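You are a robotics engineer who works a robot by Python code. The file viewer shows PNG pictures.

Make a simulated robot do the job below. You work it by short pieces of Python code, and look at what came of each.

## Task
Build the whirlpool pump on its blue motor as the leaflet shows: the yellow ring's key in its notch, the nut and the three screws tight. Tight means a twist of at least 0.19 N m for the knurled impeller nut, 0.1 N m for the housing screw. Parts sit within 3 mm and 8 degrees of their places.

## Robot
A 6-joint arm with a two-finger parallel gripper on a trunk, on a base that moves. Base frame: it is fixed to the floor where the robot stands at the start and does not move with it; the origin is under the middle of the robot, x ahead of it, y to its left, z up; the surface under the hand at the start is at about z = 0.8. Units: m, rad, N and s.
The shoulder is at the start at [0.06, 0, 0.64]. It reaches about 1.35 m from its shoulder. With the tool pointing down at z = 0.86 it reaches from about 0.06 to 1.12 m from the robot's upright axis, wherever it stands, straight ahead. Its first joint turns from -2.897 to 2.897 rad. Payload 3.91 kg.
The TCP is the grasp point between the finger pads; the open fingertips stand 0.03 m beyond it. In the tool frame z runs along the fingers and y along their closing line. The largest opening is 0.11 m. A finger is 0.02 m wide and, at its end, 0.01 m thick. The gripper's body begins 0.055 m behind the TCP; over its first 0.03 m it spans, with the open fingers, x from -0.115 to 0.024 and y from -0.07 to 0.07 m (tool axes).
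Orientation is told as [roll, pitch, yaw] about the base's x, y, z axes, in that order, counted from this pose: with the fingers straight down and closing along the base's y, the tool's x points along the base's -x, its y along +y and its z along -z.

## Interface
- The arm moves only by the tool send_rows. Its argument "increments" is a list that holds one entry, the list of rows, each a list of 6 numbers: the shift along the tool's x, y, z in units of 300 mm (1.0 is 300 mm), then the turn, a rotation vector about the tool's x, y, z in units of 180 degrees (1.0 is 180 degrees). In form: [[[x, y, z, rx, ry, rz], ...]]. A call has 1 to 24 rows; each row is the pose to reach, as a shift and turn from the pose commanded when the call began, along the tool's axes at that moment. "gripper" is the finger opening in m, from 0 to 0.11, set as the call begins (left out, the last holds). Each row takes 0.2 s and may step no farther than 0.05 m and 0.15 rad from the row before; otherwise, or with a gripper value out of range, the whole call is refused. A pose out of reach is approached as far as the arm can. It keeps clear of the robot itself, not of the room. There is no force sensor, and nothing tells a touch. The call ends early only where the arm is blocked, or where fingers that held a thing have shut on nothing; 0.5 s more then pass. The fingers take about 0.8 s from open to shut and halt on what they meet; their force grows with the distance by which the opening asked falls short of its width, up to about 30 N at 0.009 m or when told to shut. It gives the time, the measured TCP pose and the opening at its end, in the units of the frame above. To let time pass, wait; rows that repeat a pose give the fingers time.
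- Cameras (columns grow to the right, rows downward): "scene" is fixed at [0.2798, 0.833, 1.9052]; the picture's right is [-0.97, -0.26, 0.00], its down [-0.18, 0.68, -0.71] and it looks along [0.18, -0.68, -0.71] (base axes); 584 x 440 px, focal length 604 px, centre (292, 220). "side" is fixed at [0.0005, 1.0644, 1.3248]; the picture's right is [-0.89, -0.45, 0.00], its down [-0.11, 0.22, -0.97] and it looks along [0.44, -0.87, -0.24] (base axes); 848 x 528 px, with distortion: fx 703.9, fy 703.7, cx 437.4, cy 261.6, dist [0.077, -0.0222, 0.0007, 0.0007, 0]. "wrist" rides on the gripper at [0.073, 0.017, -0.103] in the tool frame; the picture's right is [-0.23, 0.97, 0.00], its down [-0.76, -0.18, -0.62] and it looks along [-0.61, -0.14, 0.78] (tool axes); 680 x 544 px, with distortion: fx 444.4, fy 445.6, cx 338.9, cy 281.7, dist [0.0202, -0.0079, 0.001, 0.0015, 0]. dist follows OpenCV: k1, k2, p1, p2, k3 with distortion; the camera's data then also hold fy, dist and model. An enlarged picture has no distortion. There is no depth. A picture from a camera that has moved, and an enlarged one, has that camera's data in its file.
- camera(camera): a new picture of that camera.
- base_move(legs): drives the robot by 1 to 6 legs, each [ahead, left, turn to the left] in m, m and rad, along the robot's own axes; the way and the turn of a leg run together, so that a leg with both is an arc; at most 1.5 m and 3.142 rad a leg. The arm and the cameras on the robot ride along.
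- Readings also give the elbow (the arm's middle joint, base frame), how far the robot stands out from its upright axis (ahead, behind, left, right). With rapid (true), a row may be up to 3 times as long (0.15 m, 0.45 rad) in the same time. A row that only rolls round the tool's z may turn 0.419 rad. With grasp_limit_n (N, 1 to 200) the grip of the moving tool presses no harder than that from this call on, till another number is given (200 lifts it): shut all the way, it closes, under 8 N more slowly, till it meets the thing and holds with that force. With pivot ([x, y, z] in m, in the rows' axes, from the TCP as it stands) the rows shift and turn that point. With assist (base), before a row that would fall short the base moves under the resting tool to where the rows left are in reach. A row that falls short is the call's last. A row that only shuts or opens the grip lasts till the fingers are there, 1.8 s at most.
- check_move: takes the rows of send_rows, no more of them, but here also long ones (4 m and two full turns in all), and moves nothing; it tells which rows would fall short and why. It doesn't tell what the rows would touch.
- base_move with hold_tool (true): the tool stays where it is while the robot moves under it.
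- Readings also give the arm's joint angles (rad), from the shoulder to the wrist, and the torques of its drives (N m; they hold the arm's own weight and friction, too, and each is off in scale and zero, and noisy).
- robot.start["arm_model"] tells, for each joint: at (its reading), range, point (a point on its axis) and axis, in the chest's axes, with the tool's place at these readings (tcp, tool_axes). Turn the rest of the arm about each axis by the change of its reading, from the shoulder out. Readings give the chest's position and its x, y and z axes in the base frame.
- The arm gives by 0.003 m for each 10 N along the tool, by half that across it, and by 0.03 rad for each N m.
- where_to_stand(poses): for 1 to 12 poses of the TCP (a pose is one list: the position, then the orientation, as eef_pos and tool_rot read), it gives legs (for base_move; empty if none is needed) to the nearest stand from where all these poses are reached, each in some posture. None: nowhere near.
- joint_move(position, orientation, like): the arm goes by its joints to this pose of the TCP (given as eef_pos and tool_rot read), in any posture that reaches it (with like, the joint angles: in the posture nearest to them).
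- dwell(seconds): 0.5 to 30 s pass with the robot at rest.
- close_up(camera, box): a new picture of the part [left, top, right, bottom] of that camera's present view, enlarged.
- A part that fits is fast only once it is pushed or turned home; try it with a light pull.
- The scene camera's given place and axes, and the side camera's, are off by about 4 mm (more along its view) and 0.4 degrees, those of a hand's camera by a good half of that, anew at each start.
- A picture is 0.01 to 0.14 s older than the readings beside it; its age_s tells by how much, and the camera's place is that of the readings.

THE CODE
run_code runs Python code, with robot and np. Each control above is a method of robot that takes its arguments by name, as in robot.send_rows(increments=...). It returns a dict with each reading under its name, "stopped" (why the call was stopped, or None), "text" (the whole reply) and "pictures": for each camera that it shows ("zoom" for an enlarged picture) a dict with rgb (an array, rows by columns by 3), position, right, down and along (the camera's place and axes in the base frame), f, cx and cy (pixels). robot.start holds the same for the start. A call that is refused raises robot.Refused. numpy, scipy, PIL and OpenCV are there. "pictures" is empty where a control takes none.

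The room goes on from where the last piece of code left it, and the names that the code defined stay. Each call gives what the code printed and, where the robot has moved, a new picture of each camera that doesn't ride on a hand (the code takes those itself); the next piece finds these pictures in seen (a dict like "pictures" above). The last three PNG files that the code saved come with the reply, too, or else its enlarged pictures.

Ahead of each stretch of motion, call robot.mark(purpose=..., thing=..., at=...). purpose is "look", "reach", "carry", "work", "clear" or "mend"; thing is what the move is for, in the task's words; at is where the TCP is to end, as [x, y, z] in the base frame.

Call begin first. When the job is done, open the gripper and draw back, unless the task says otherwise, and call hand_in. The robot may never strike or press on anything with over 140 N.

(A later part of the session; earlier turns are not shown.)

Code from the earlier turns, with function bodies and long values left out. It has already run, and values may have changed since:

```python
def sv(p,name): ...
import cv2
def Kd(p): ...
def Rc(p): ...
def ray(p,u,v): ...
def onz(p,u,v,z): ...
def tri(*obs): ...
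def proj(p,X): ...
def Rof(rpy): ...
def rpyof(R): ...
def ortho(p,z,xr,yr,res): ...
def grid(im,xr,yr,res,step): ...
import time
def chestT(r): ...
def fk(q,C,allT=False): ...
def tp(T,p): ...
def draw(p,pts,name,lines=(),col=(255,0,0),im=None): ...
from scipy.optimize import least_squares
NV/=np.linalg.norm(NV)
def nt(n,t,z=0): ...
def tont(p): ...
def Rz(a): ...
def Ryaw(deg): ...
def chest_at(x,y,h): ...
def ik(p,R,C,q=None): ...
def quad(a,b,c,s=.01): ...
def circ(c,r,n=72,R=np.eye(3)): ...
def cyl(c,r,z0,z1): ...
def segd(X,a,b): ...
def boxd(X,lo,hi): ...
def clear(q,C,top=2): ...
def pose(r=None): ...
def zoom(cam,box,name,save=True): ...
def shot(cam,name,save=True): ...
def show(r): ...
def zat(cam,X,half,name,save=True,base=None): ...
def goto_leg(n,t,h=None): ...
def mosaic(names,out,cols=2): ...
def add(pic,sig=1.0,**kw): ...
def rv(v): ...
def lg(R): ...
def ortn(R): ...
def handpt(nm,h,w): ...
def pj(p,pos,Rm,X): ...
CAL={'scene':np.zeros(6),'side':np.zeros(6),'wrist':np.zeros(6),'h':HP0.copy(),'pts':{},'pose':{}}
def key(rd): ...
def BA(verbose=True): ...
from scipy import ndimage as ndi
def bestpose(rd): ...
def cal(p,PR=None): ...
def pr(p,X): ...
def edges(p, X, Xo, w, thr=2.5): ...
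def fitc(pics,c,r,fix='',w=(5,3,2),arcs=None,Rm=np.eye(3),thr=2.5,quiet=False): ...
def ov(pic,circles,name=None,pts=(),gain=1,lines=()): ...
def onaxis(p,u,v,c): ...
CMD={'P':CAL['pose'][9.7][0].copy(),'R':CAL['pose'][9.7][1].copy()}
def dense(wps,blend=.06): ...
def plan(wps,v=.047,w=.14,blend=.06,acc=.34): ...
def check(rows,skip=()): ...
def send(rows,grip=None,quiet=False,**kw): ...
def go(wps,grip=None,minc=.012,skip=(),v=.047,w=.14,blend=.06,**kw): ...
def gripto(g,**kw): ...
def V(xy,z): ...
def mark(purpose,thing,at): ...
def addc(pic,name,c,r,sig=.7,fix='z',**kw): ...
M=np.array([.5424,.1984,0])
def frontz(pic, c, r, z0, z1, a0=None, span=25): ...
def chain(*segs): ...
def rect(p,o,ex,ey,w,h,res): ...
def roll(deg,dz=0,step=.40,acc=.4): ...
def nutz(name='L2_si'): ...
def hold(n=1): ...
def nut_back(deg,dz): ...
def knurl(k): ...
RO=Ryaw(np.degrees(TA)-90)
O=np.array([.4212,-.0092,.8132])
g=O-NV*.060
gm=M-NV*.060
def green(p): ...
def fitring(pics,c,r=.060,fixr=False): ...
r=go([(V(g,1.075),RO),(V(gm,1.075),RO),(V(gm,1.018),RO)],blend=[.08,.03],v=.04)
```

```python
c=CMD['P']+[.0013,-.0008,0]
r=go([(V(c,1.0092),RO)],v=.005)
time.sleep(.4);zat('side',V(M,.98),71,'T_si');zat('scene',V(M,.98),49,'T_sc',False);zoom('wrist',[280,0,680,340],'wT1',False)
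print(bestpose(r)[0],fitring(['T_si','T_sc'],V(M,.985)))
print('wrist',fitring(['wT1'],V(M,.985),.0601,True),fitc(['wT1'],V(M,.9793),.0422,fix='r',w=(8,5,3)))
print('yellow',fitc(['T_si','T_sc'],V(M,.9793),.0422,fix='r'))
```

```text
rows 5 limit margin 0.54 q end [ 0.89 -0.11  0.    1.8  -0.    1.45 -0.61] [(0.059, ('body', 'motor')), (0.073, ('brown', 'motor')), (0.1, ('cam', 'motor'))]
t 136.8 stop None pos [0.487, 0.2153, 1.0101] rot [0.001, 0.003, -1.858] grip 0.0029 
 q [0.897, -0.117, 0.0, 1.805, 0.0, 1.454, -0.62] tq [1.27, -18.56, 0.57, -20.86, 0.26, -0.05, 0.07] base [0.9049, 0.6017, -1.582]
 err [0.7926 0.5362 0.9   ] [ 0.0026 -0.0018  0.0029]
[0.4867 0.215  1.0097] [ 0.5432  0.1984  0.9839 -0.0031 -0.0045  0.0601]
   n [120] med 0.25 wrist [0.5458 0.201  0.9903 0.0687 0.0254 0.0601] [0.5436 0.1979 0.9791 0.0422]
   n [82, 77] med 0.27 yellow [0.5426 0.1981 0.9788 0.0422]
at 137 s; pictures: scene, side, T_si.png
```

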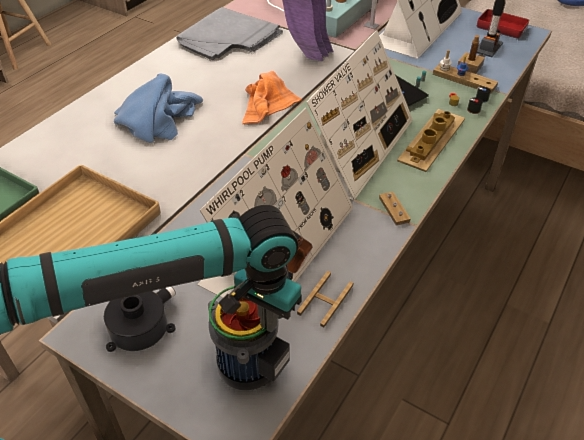

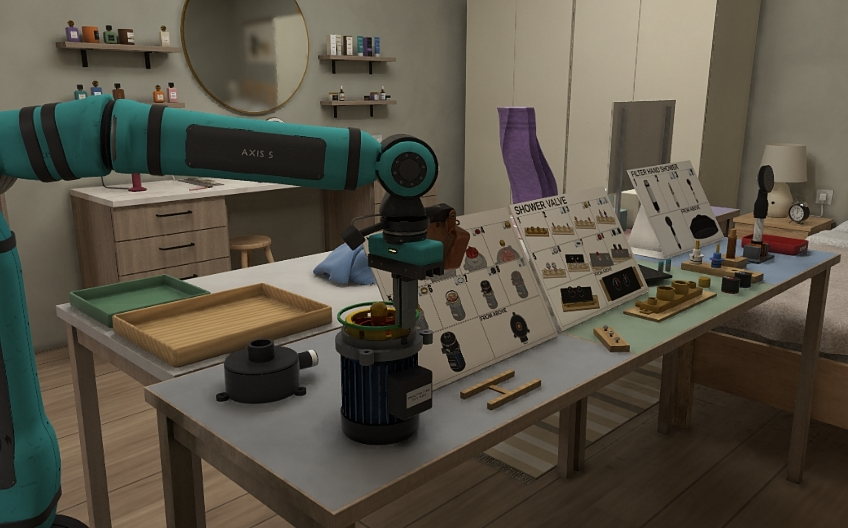

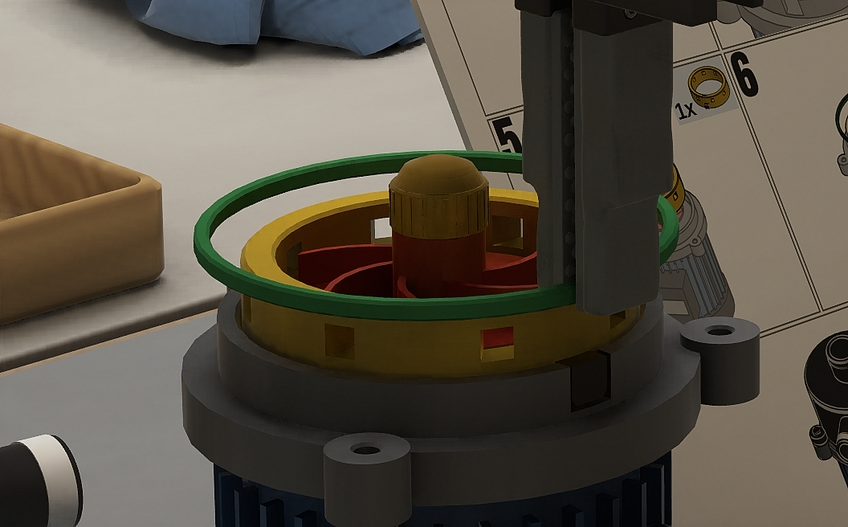

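```python
c=CMD['P']+[-.0005,0,0.0002]
r=send([(c,RO)]);time.sleep(.4);zat('side',V(M,.98),71,'T_si');zat('scene',V(M,.98),49,'T_sc',False)
x=fitring(['T_si','T_sc'],V(M,.985));print(x)
if np.linalg.norm(x[:2]-[.5424,.1986])<.00045:
    mark('clear','green O-ring',c)
    r=gripto(.022);time.sleep(.6);zat('side',V(M,.98),71,'T_si');zat('scene',V(M,.98),49,'T_sc');shot('wrist','wT')
    print(fitring(['T_si','T_sc'],V(M,.955)))
```

```text
t 137.0 stop None pos [0.487, 0.2154, 1.0101] rot [0.001, 0.003, -1.858] grip 0.0029 
 q [0.897, -0.117, 0.0, 1.805, 0.0, 1.454, -0.621] tq [0.89, -18.83, 0.52, -20.55, 0.2, -0.09, 0.08] base [0.9049, 0.6017, -1.582]
 err [1.2926 0.6362 0.7   ] [ 0.0026 -0.0018  0.0029]
[ 0.5432  0.1985  0.9837 -0.0053 -0.003   0.0601]
at 137 s; pictures: scene, side, T_si.png
```

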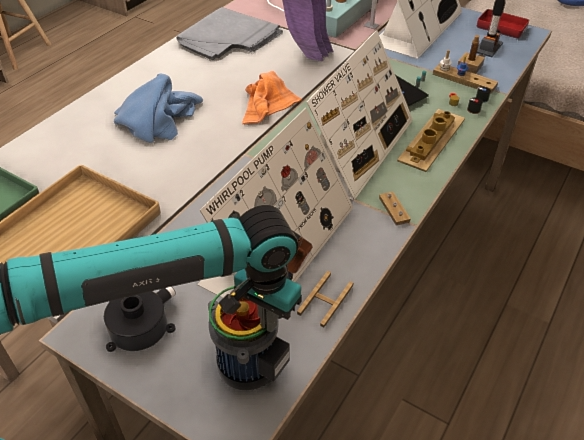

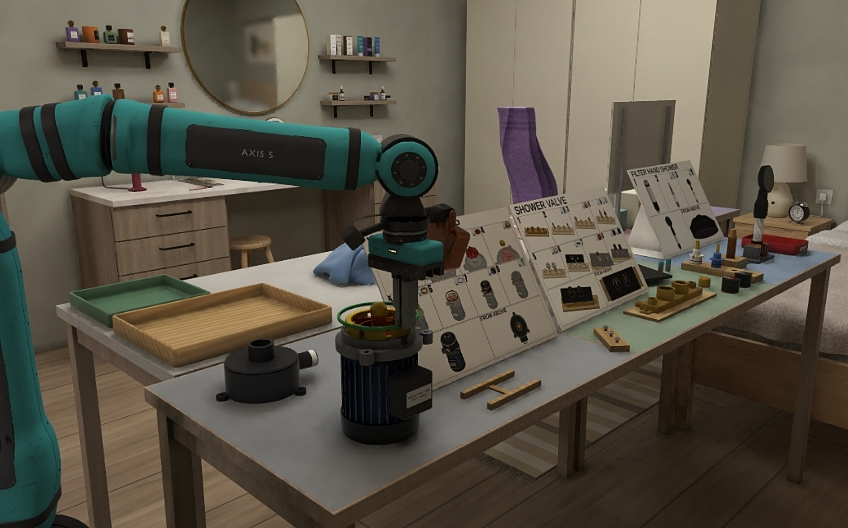

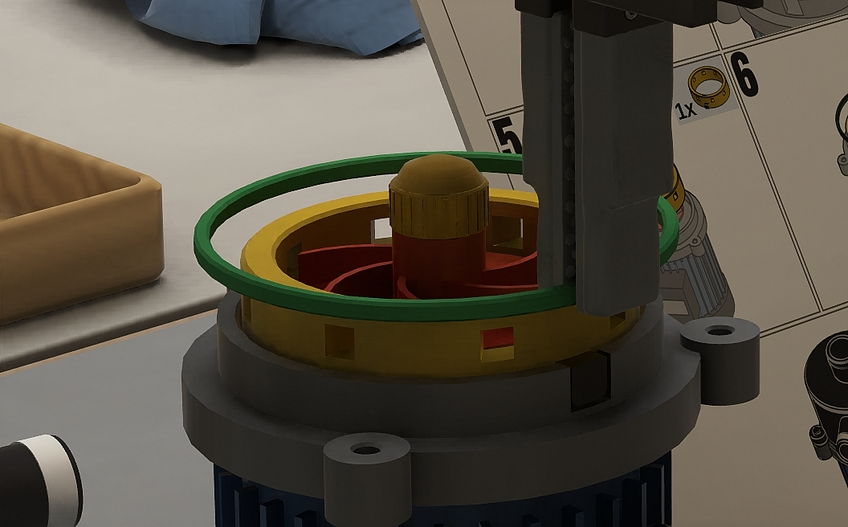

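```python
c=CMD['P']+[-.0007,0.0001,0]
r=send([(c,RO)]*2);time.sleep(.4);zat('side',V(M,.98),71,'T_si');zat('scene',V(M,.98),49,'T_sc',False)
x=fitring(['T_si','T_sc'],V(M,.985));print(x)
if np.linalg.norm(x[:2]-[.5424,.1986])<.0005:
    mark('clear','green O-ring',c)
    r=gripto(.022);time.sleep(.6);zat('side',V(M,.98),71,'T_si');zat('scene',V(M,.98),49,'T_sc');shot('wrist','wT')
    print(fitring(['T_si','T_sc'],V(M,.955)))
```

```text
t 137.5 stop None pos [0.4845, 0.2149, 1.0103] rot [0.001, 0.003, -1.86] grip 0.0029 
 q [0.899, -0.115, 0.0, 1.801, 0.0, 1.456, -0.621] tq [1.35, -18.89, 0.12, -21.08, 0.19, 0.06, 0.04] base [0.9049, 0.6017, -1.582]
 err [-0.5074  0.0362  0.9   ] [ 0.0026 -0.0018  0.0009]
[ 0.5422  0.1984  0.9842 -0.0045 -0.0036  0.0602]
t 138.1 stop None pos [0.4842, 0.2152, 1.01] rot [0.002, 0.003, -1.86] grip 0.022 
 q [0.899, -0.115, 0.0, 1.801, 0.0, 1.456, -0.623] tq [1.09, -18.73, 0.68, -21.11, 0.22, -0.01, 0.03] base [0.9049, 0.6017, -1.582]
 err [-0.8074  0.3362  0.6   ] [ 0.0023 -0.0028  0.0009]
[ 0.5421  0.1975  0.9533 -0.0203 -0.0105  0.0608]
at 138 s; pictures: scene, side, T_si.png, T_sc.png, wT.png
```

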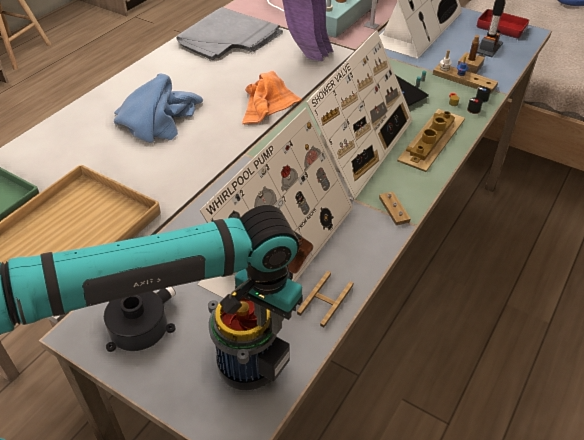

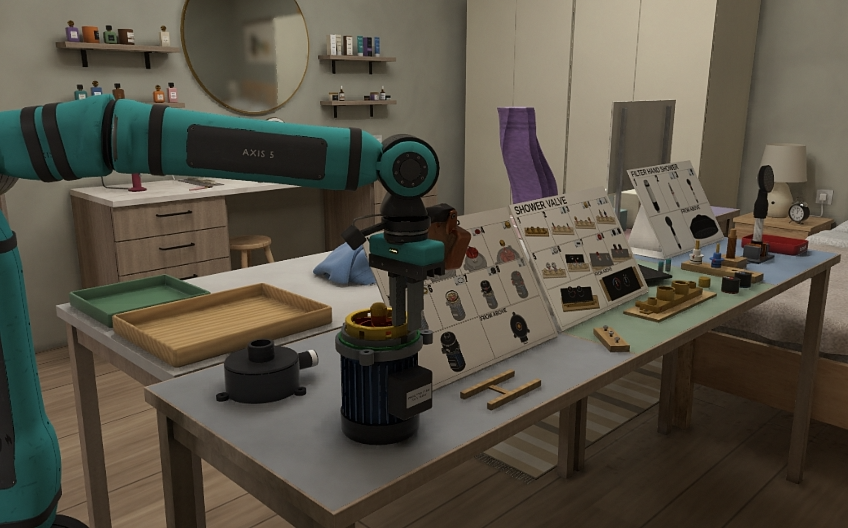

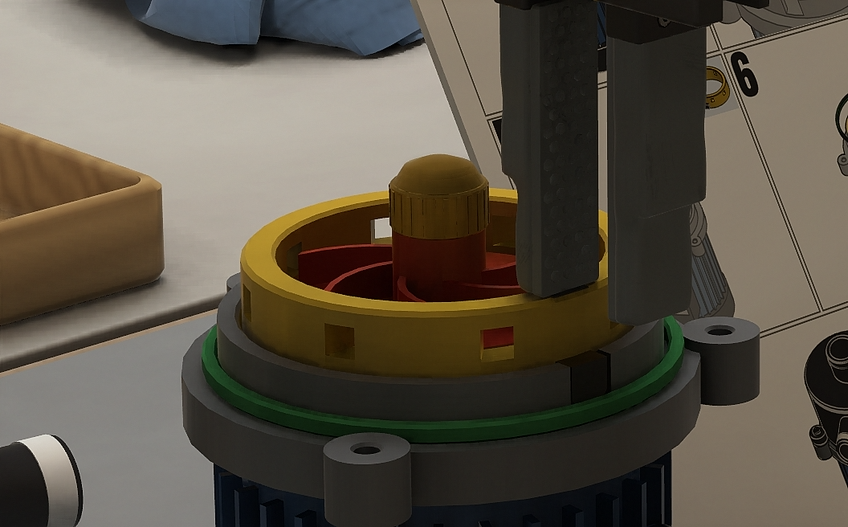

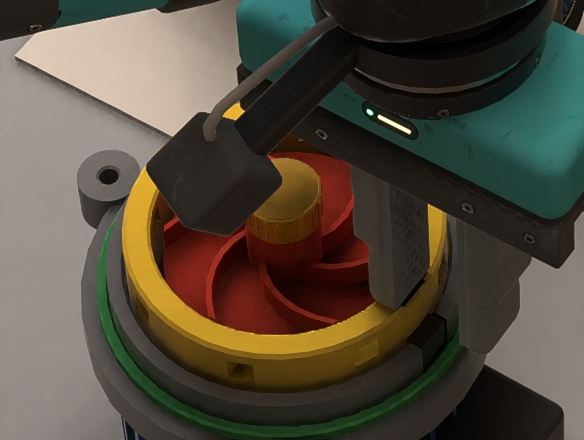

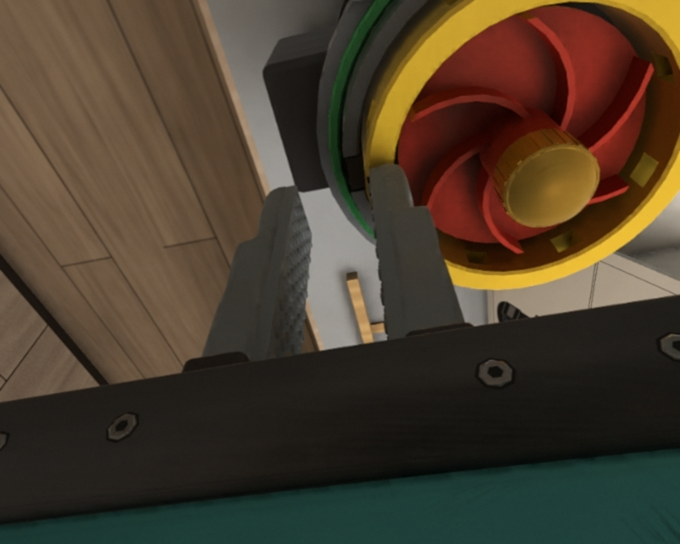

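```python
H=CAL['pts']['htop'].copy();p=cal('h_si')
for nm,u,v in [('inlet L',246,125),('inlet R',404,118),('inlet base L',252,203),('body top L',110,232),('body top R',546,195),('body L',111,250),('bot L',121,400),('bot R',554,360)]:print(nm,onaxis(p,u,v,H))
x=fitc(['h_sc','h_si','wA2'],H,.0165,thr=1);print(x);H=x[:3]
ang=lambda a,c:np.degrees(np.arctan2(a[1]-c[1],a[0]-c[0]))
h3=onz(cal('wE'),209,47,.8075)
for a in(CAL['pts']['hl1'],CAL['pts']['hl2'],h3):print(ang(a,H),np.linalg.norm((a-H)[:2]))
for k in('lugN','lugR','lugF'):a=CAL['pts'][k];print(k,ang(a,M),np.linalg.norm((a-M)[:2]))
RH=Ryaw(-102.5);c=CMD['P'].copy()
mark('clear','green O-ring',V(c,1.07))
rows=plan([(V(c,1.08),RO),(V([.66,.2],1.08),RH),(V(H,1.04),RH),(V(H,.93),RH)],blend=[.04,.06,.06])
assert check(rows)>.015
mark('reach','black housing',V(H,.895))
r=send(rows,.066)
time.sleep(.3);shot('wrist','wU');zat('wrist',H,130,'wU1',False);print(bestpose(r)[0],fitc(['wU1'],H,x[3],fix='z',w=(12,6,4),thr=.6))
zat('side',V(M,.97),71,'U_si');zat('scene',V(M,.96),49,'U_sc');print(fitring(['U_si','U_sc'],V(M,.953),.0601,True))
```

```text
inlet L [0.0226 0.8833]
inlet R [0.023  0.8812]
inlet base L [0.0224 0.8586]
body top L [0.0632 0.8547]
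body top R [0.0634 0.8538]
body L [0.0633 0.849 ]
bot L [0.0637 0.8013]
bot R [0.0634 0.8   ]
   n [120, 120, 120] med 0.01 [0.8032 0.1701 0.8847 0.0169]
64.37067676317844 0.07322941243430302
-170.42361401783276 0.07307625973810129
-60.692870567313925 0.07278021126787124
lugN 107.38542787964573 0.07330565872735409
lugR -142.73977958538072 0.07280120566475842
lugF -17.802513587799503 0.07345519572845473
rows 13 limit margin 0.41 q end [ 0.25 -0.35  0.    2.15 -0.    1.35 -0.04] [(0.042, ('brown', 'leaflet')), (0.075, ('body', 'motor')), (0.083, ('brown', 'motor'))]
t 141.4 stop None pos [0.8042, 0.1707, 0.9306] rot [-0.002, -0.001, -1.789] grip 0.0658 
 q [0.246, -0.356, 0.0, 2.147, -0.002, 1.349, -0.04] tq [1.08, -4.87, 0.45, -20.73, 0.16, -0.15, 0.04] base [0.9049, 0.6017, -1.582]
 err [1.0053 0.5883 0.6   ] [-0.0005  0.0022 -0.    ]
   n [120] med 0.01 [0.805  0.17   0.9304] [0.8047 0.1703 0.8847 0.0168]
[ 0.5418  0.1983  0.9526 -0.0058 -0.0036  0.0601]
at 141 s; pictures: scene, side, wU.png, U_si.png, U_sc.png
```

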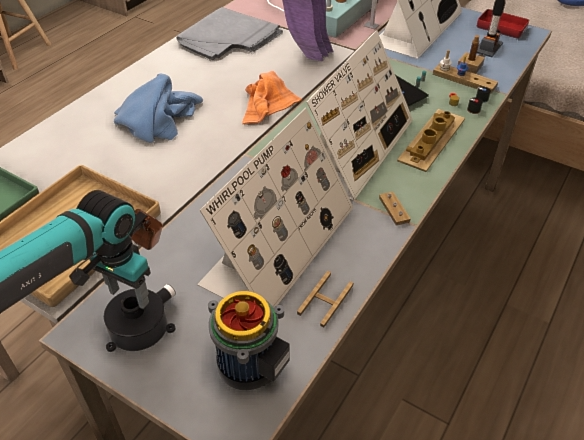

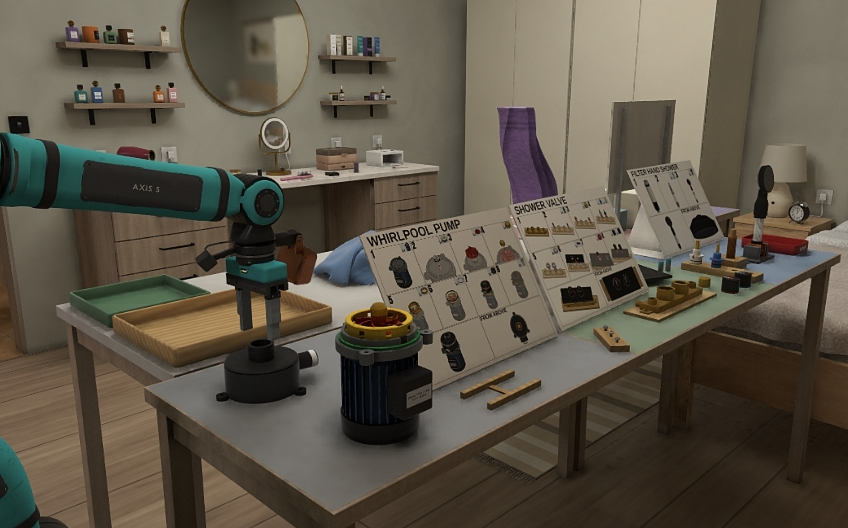

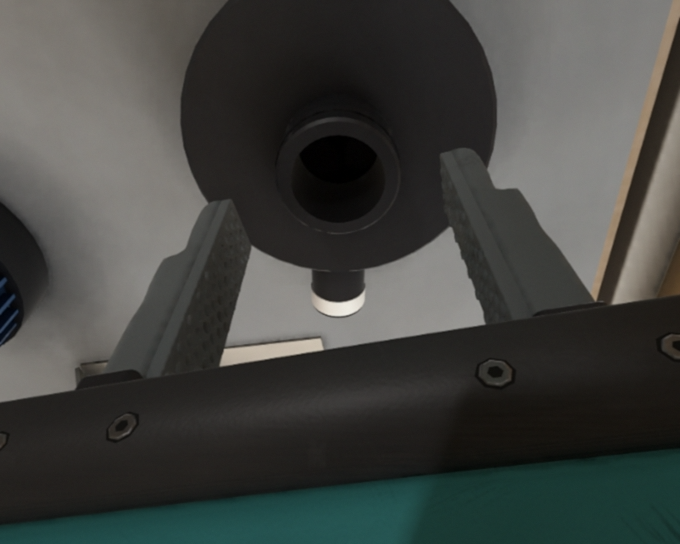

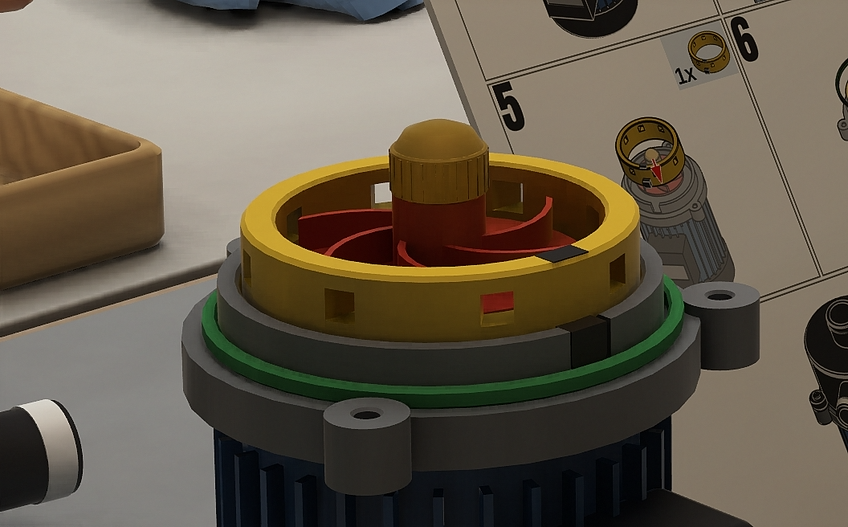

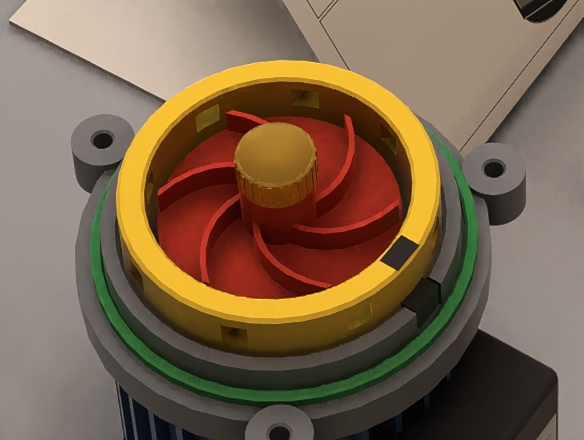

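```python
r=go([(V(H+[-.0003,.0002,0],.893),RH)],v=.02)
r=gripto(0)
RH2=Ryaw(-102.5-82.1)
mark('carry','black housing',V(M,1.045))
r=go([(V(H+[0,.01,0],1.13),RH),(V([.67,.225],1.16),Ryaw(-145)),(V(M,1.15),RH2),(V(M,1.078),RH2)],blend=[.08,.06,.03],v=.042)
time.sleep(.4);shot('wrist','wV');zat('side',V(M,1.0),71,'V_si');zat('scene',V(M,1.0),55,'V_sc');print(bestpose(r)[0])
```

```text
rows 5 limit margin 0.36 q end [ 0.25 -0.34  0.    2.21  0.    1.27 -0.04] [(0.058, ('body', 'housing')), (0.062, ('brown', 'leaflet')), (0.064, ('brown', 'housing'))]
t 142.9 stop None pos [0.8034, 0.1713, 0.895] rot [-0.002, -0.001, -1.789] grip 0.0658 
 q [0.246, -0.344, 0.0, 2.208, -0.002, 1.278, -0.04] tq [0.35, -4.63, 0.36, -20.41, 0.1, -0.16, 0.12] base [0.9049, 0.6017, -1.582]
 err [0.5053 0.9883 2.    ] [-0.0005  0.0022 -0.    ]
t 144.1 stop None pos [0.8035, 0.1711, 0.8949] rot [-0.002, 0.001, -1.789] grip 0.0448 
 q [0.246, -0.344, 0.0, 2.206, -0.002, 1.278, -0.042] tq [0.63, -5.96, 0.22, -21.25, -0.08, -0.13, 0.23] base [0.9049, 0.6017, -1.582]
 err [0.6053 0.7883 1.9   ] [ 0.0014  0.0017 -0.    ]
rows 19 limit margin 0.26 q end [ 0.8  -0.16  0.    1.73 -0.    1.58  0.84] [(0.062, ('brown', 'leaflet')), (0.072, ('body', 'housing')), (0.073, ('brown', 'housing'))]
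t 148.4 stop None pos [0.5411, 0.1995, 1.0795] rot [-0.003, 0.003, 3.059] grip 0.0448 
 q [0.801, -0.166, 0.0, 1.723, -0.002, 1.587, 0.84] tq [0.98, -17.57, 0.39, -21.91, 0.02, -0.12, 0.06] base [0.9049, 0.6017, -1.582]
 err [-1.3  1.1  1.5] [ 0.0027 -0.0032 -0.0023]
[0.5421 0.1998 1.0791]
at 148 s; pictures: scene, side, wV.png, V_si.png, V_sc.png
```

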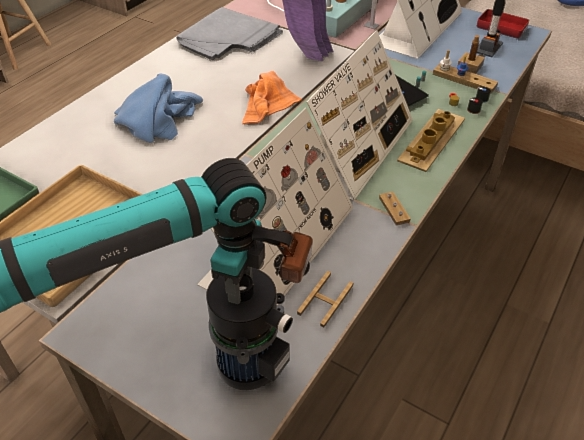

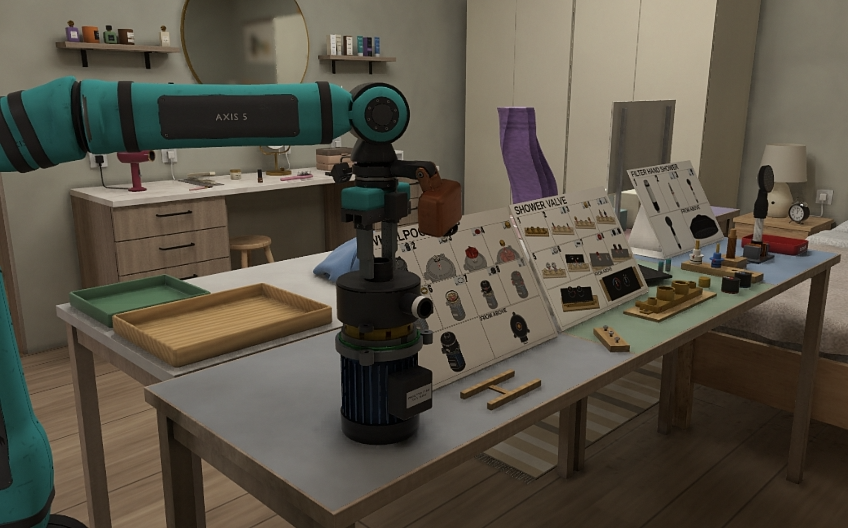

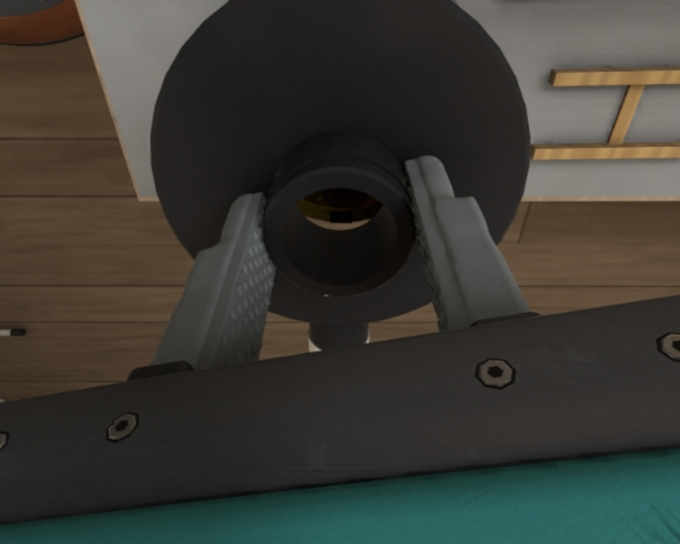

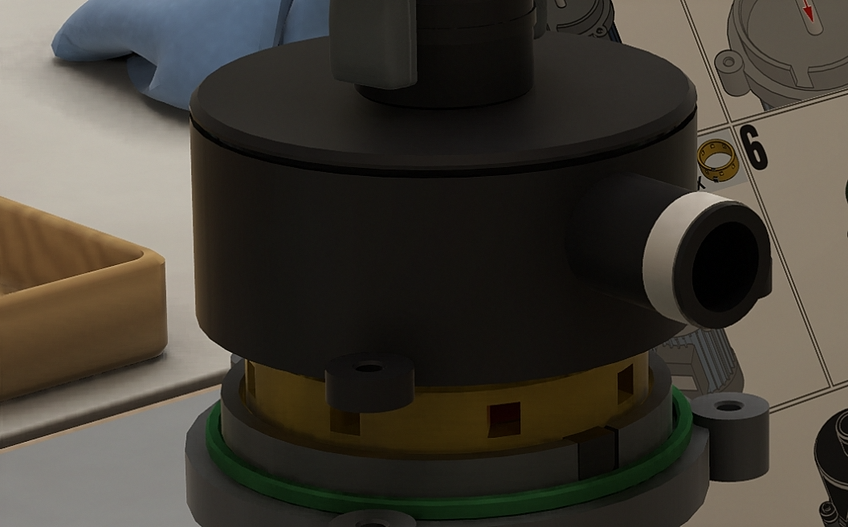

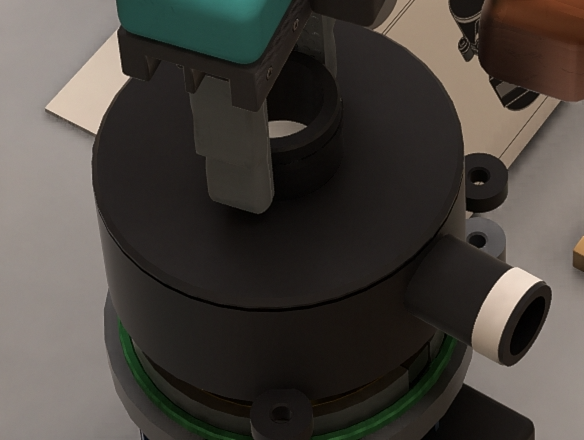

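```python
LG={}
for k in('lugN','lugR'):LG[k]=fitc(['m_si2','m_sc'],CAL['pts'][k],.0105)[:3];print(k,LG[k])
LG['lugF']=fitc(['m_sc','U_sc'],V(CAL['pts']['lugF'],.9525),.0105,fix='z')[:3];print(LG['lugF'])
a=tri((cal('V_si'),369,369),(cal('V_sc'),281,413));print(a,a[0]-LG['lugN'])
x=fitc(['V_si','V_sc'],a[0],.0105,thr=.3);print(x,x[:3]-LG['lugN'])
y=fitc(['V_sc'],onz(cal('V_sc'),480,176,x[2]),.0105,fix='z',thr=.5);print(y,y[:3]-LG['lugR'],onz(cal('V_sc'),480,176,x[2])-LG['lugR'])
print(fitc(['V_si','V_sc'],V(M,1.039),.0634,fix='r',w=(6,4,3),thr=1))
p=cal('V_si')
for u,v in[(191,130),(697,130),(196,315)]:print(onaxis(p,u,v,M))
```

```text
n [120, 120] med 0.01 lugN [0.5206 0.2682 0.9525]
   n [116, 108] med 0.02 lugR [0.4844 0.1544 0.9525]
   n [120, 120] med 0.19 [0.612  0.1765 0.9525]
(array([0.5198, 0.2689, 0.9921]), array([0.0001, 0.0001])) [-0.0008  0.0006  0.0396]
   n [120, 103] med 0.29 [0.5195 0.2694 0.9931 0.0105] [-0.0011  0.0012  0.0406]
   n [111] med 0.23 [0.4826 0.1559 0.9931 0.0103] [-0.0018  0.0015  0.0406] [-0.0022  0.0016  0.0406]
   n [78, 111] med 0.48 [0.5411 0.1992 1.039  0.0634]
[0.0626 1.0327]
[0.0642 1.0299]
[0.0629 0.9842]
at 148 s; pictures: none, as the robot has not moved
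```

```python
def hmeas(zl,save=True):
    time.sleep(.4);zat('side',V(M,.99),71,'V_si',save);zat('scene',V(M,.98),55,'V_sc',save)
    x=fitc(['V_si','V_sc'],V(LG['lugN'],zl),.0105,thr=.3,w=(6,4,3));print('N',x,x[:3]-LG['lugN'])
    y=fitc(['V_sc'],V(LG['lugR'],x[2]),.0105,fix='z',thr=.5,w=(6,4,3));print('R',y,y[:3]-LG['lugR'])
    t=fitc(['V_si','V_sc'],V(M,x[2]+.046),.0634,fix='r',w=(6,4,3),thr=1);print('top',t,t[:3]-M)
c=CMD['P']+[.0009,-.0009,0];RH2=Ryaw(-184.15)
r=go([(V(c,1.073),RH2),(V(c,1.061),RH2)],v=.006,blend=.002)
hmeas(.976)
```

```text
rows 6 limit margin 0.43 q end [ 0.79 -0.16  0.    1.76 -0.    1.55  0.84] [(0.11, ('brown', 'motor')), (0.111, ('body', 'motor')), (0.14, ('cam', 'leaflet'))]
t 150.4 stop None pos [0.5428, 0.1988, 1.0627] rot [0.004, 0.006, 3.068] grip 0.0448 
 q [0.801, -0.169, 0.0, 1.758, 0.007, 1.552, 0.829] tq [0.27, -17.26, 0.45, -21.79, 0.12, -0.09, 0.1] base [0.9049, 0.6017, -1.582]
 err [-0.5  1.3  1.7] [-0.0044 -0.0057 -0.0012]
   n [120, 120] med 0.26 N [0.5199 0.2678 0.9749 0.0105] [-0.0007 -0.0004  0.0223]
   n [107] med 0.23 R [0.4844 0.1534 0.9749 0.0105] [-0.0001 -0.001   0.0223]
   n [78, 111] med 0.57 top [0.542  0.1982 1.0208 0.0634] [-0.0004 -0.0002  1.0208]
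at 150 s; pictures: scene, side, V_si.png, V_sc.png
```

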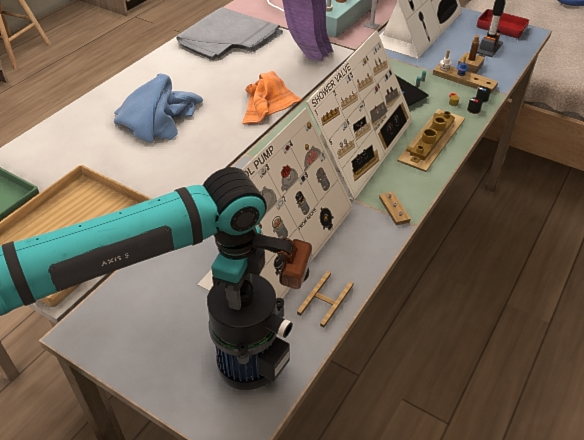

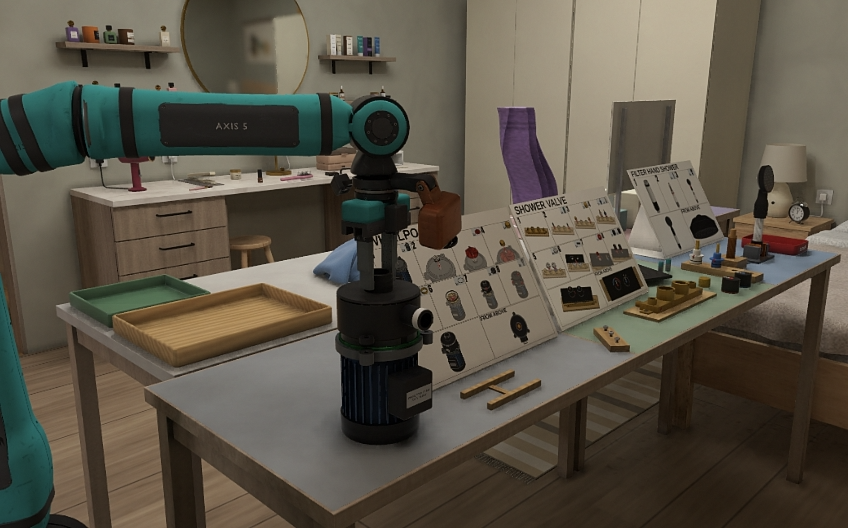

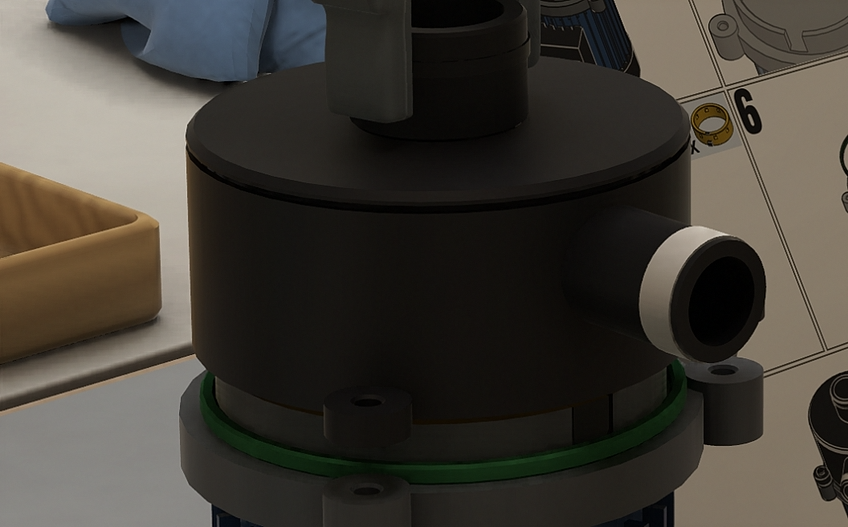

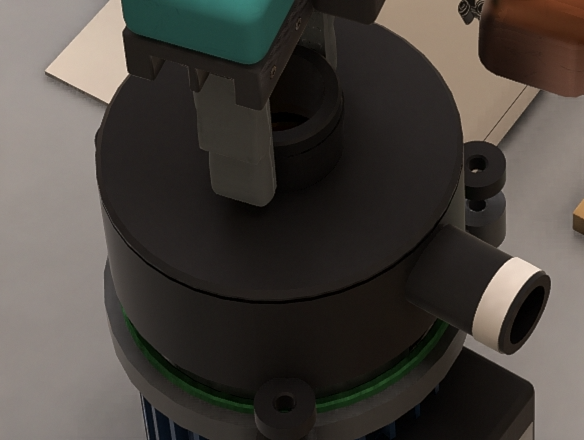

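```python
c=CMD['P']+[.0002,.0003,0];RH2=Ryaw(-184.45)
r=go([(V(c,1.058),RH2),(V(c,1.042),RH2)],v=.004,blend=.001)
hmeas(r['eef_pos'][2]-.0875)
```

```text
rows 8 limit margin 0.46 q end [ 0.79 -0.17  0.    1.8  -0.    1.51  0.84] [(0.092, ('body', 'motor')), (0.094, ('brown', 'motor')), (0.129, ('cam', 'leaflet'))]
t 152.3 stop None pos [0.5442, 0.198, 1.0489] rot [-0.001, 0.003, 3.069] grip 0.0448 
 q [0.798, -0.171, 0.0, 1.784, 0.002, 1.531, 0.834] tq [1.41, -9.39, 0.68, -13.91, 0.19, -0.01, 0.32] base [0.9049, 0.6017, -1.582]
 err [0.7 0.2 6.9] [ 0.0008 -0.0031  0.0051]
   n [120, 83] med 0.25 N [0.521  0.268  0.9625 0.0105] [ 0.0004 -0.0003  0.01  ]
   n [106] med 0.31 R [0.4853 0.1537 0.9625 0.0104] [ 0.0009 -0.0006  0.01  ]
   n [87, 107] med 0.49 top [0.5433 0.1981 1.0084 0.0634] [ 0.0009 -0.0003  1.0084]
at 152 s; pictures: scene, side, V_si.png, V_sc.png
```

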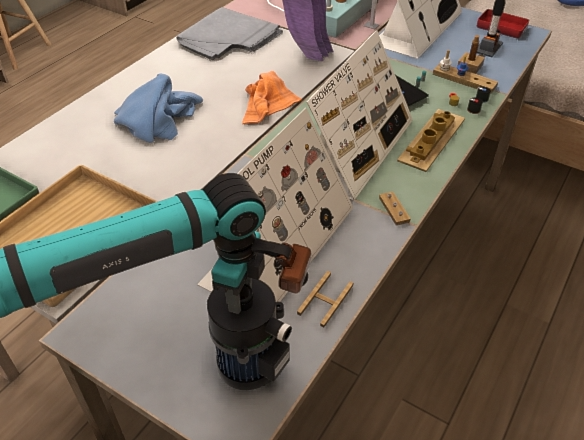

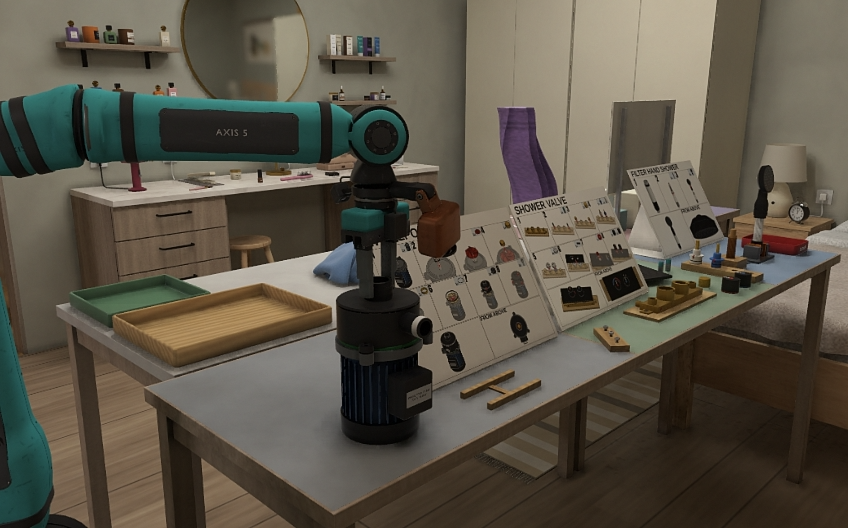

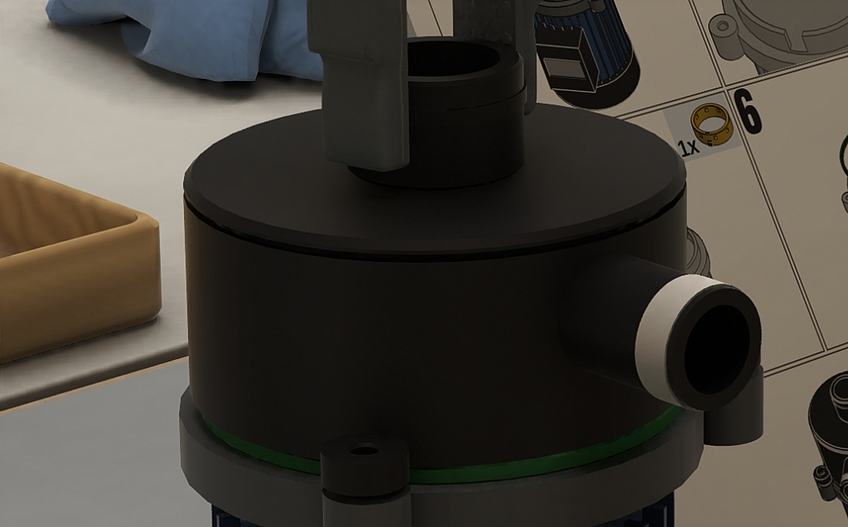

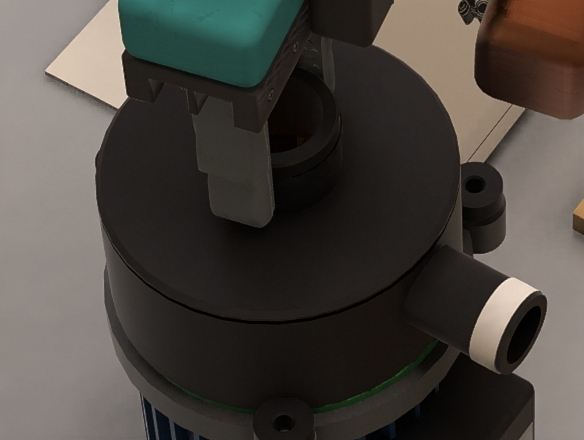

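```python
c=CMD['P']+[-.0005,.0003,0]
r=go([(V(c,1.0472),RH2)],v=.005)
hmeas(.9625)
print(fitc(['V_si'],V(M,.9497),.0668,fix='zr',w=(4,3),thr=.8,arcs=[(25,100)]))
```

```text
rows 3 limit margin 0.48 q end [ 0.79 -0.16  0.    1.78 -0.    1.52  0.84] [(0.094, ('body', 'motor')), (0.095, ('brown', 'motor')), (0.13, ('cam', 'leaflet'))]
t 153.1 stop None pos [0.5441, 0.198, 1.0489] rot [-0.002, 0.004, 3.067] grip 0.0448 
 q [0.798, -0.171, 0.0, 1.784, 0.003, 1.529, 0.836] tq [1.63, -15.36, 0.75, -19.78, 0.16, -0.21, 0.21] base [0.9049, 0.6017, -1.582]
 err [ 1.1 -0.1  1.7] [ 0.0017 -0.0041  0.0031]
   n [120, 83] med 0.26 N [0.5211 0.268  0.9626 0.0105] [ 0.0005 -0.0002  0.0101]
   n [111] med 0.24 R [0.4854 0.1538 0.9626 0.0104] [ 0.0009 -0.0005  0.01  ]
   n [83, 106] med 0.47 top [0.5433 0.1981 1.0084 0.0634] [ 0.0009 -0.0003  1.0084]
   n [37] med 0.24 [0.5422 0.1989 0.9497 0.0668]
at 153 s; pictures: scene, side, V_si.png, V_sc.png
```

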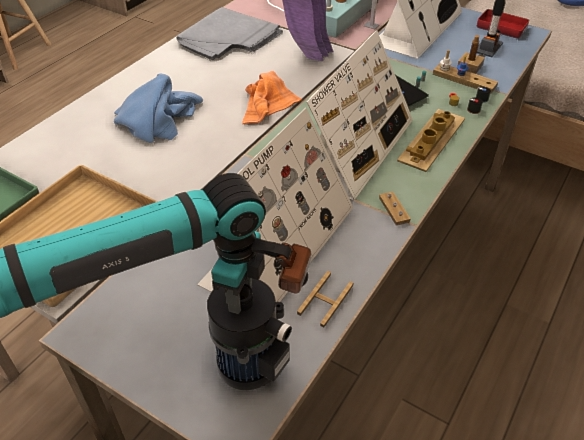

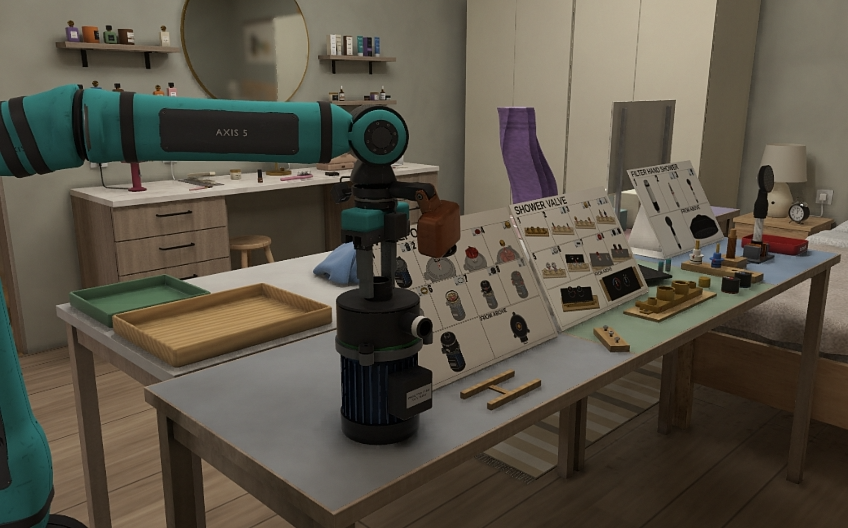

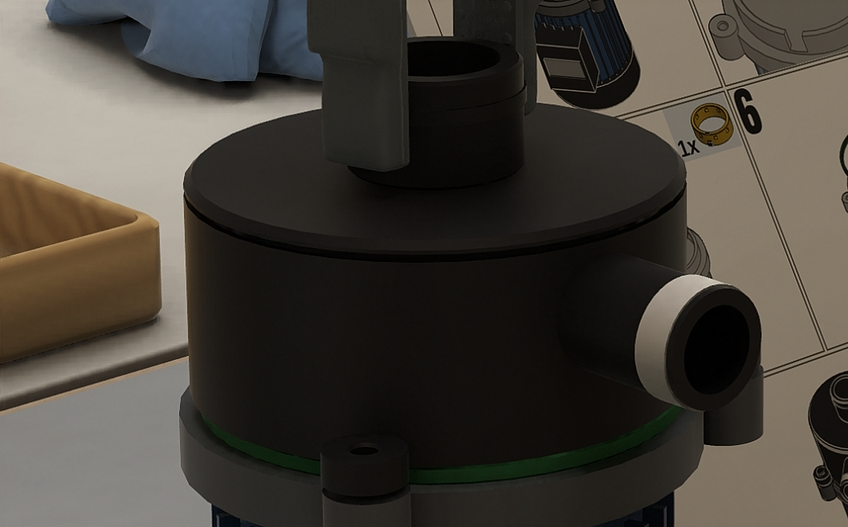

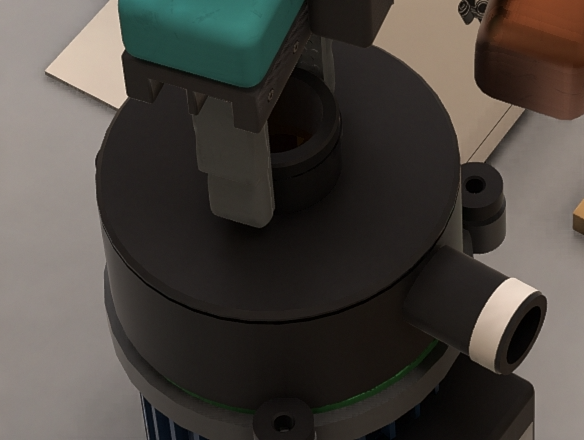

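```python
c=CMD['P']+[-.0005,.0002,0];RH2=Ryaw(-184.5)
r=send([(V(c,1.0481),RH2)]*2)
hmeas(.9628)
```

```text
t 153.6 stop None pos [0.5438, 0.1981, 1.049] rot [0.0, 0.002, 3.061] grip 0.0448 
 q [0.799, -0.171, 0.0, 1.784, 0.003, 1.531, 0.84] tq [1.41, -16.4, 0.47, -21.68, -0.03, 0.11, 0.11] base [0.9049, 0.6017, -1.582]
 err [ 1.3 -0.2  0.9] [-0.0002 -0.002  -0.0021]
   n [120, 83] med 0.26 N [0.5212 0.2681 0.9625 0.0105] [ 0.0007 -0.0001  0.01  ]
   n [113] med 0.22 R [0.4849 0.1541 0.9625 0.0104] [ 0.0005 -0.0002  0.01  ]
   n [83, 104] med 0.49 top [0.5431 0.1982 1.0084 0.0634] [ 0.0007 -0.0002  1.0084]
at 154 s; pictures: scene, side, V_si.png, V_sc.png
```

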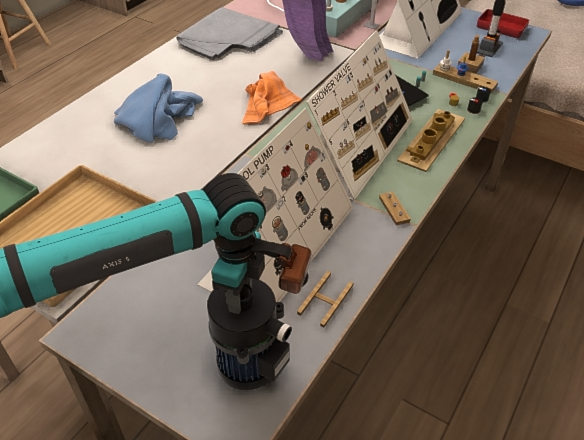

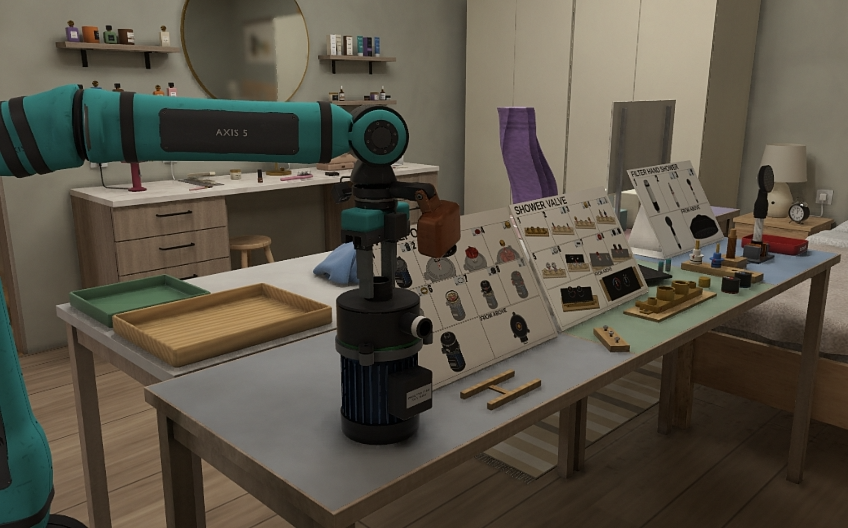

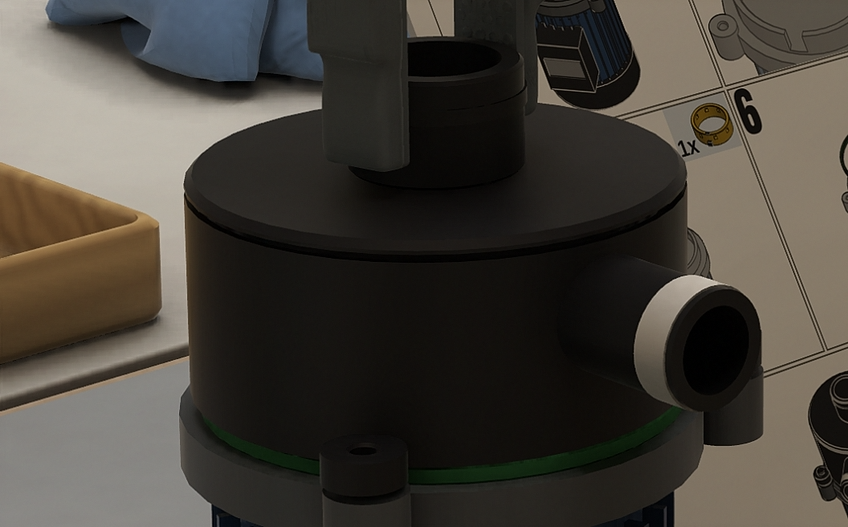

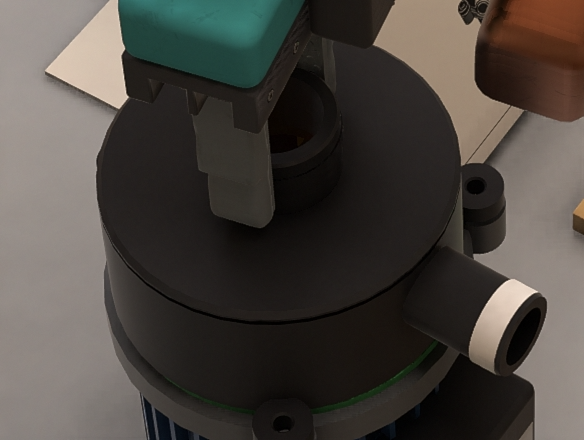

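```python
c=CMD['P']+[-.0005,.0001,0]
r=send([(V(c,1.0481),RH2)]*2)
hmeas(.9626,False)
```

```text
t 154.2 stop None pos [0.5437, 0.1983, 1.0491] rot [0.002, 0.002, 3.061] grip 0.0448 
 q [0.799, -0.171, 0.0, 1.784, 0.005, 1.531, 0.84] tq [1.38, -16.32, 0.56, -22.04, -0.02, 0.03, 0.03] base [0.9049, 0.6017, -1.582]
 err [ 1.7 -0.1  1. ] [-0.0022 -0.0018 -0.0021]
   n [118, 81] med 0.26 N [0.5212 0.2683 0.9625 0.0106] [0.0006 0.0001 0.01  ]
   n [113] med 0.24 R [0.4847 0.1542 0.9625 0.0104] [ 0.0003 -0.0001  0.01  ]
   n [80, 104] med 0.5 top [0.5429 0.1983 1.0084 0.0634] [ 0.0005 -0.0001  1.0084]
at 154 s; pictures: scene, side, 376_zoom.png, 378_zoom.png
```

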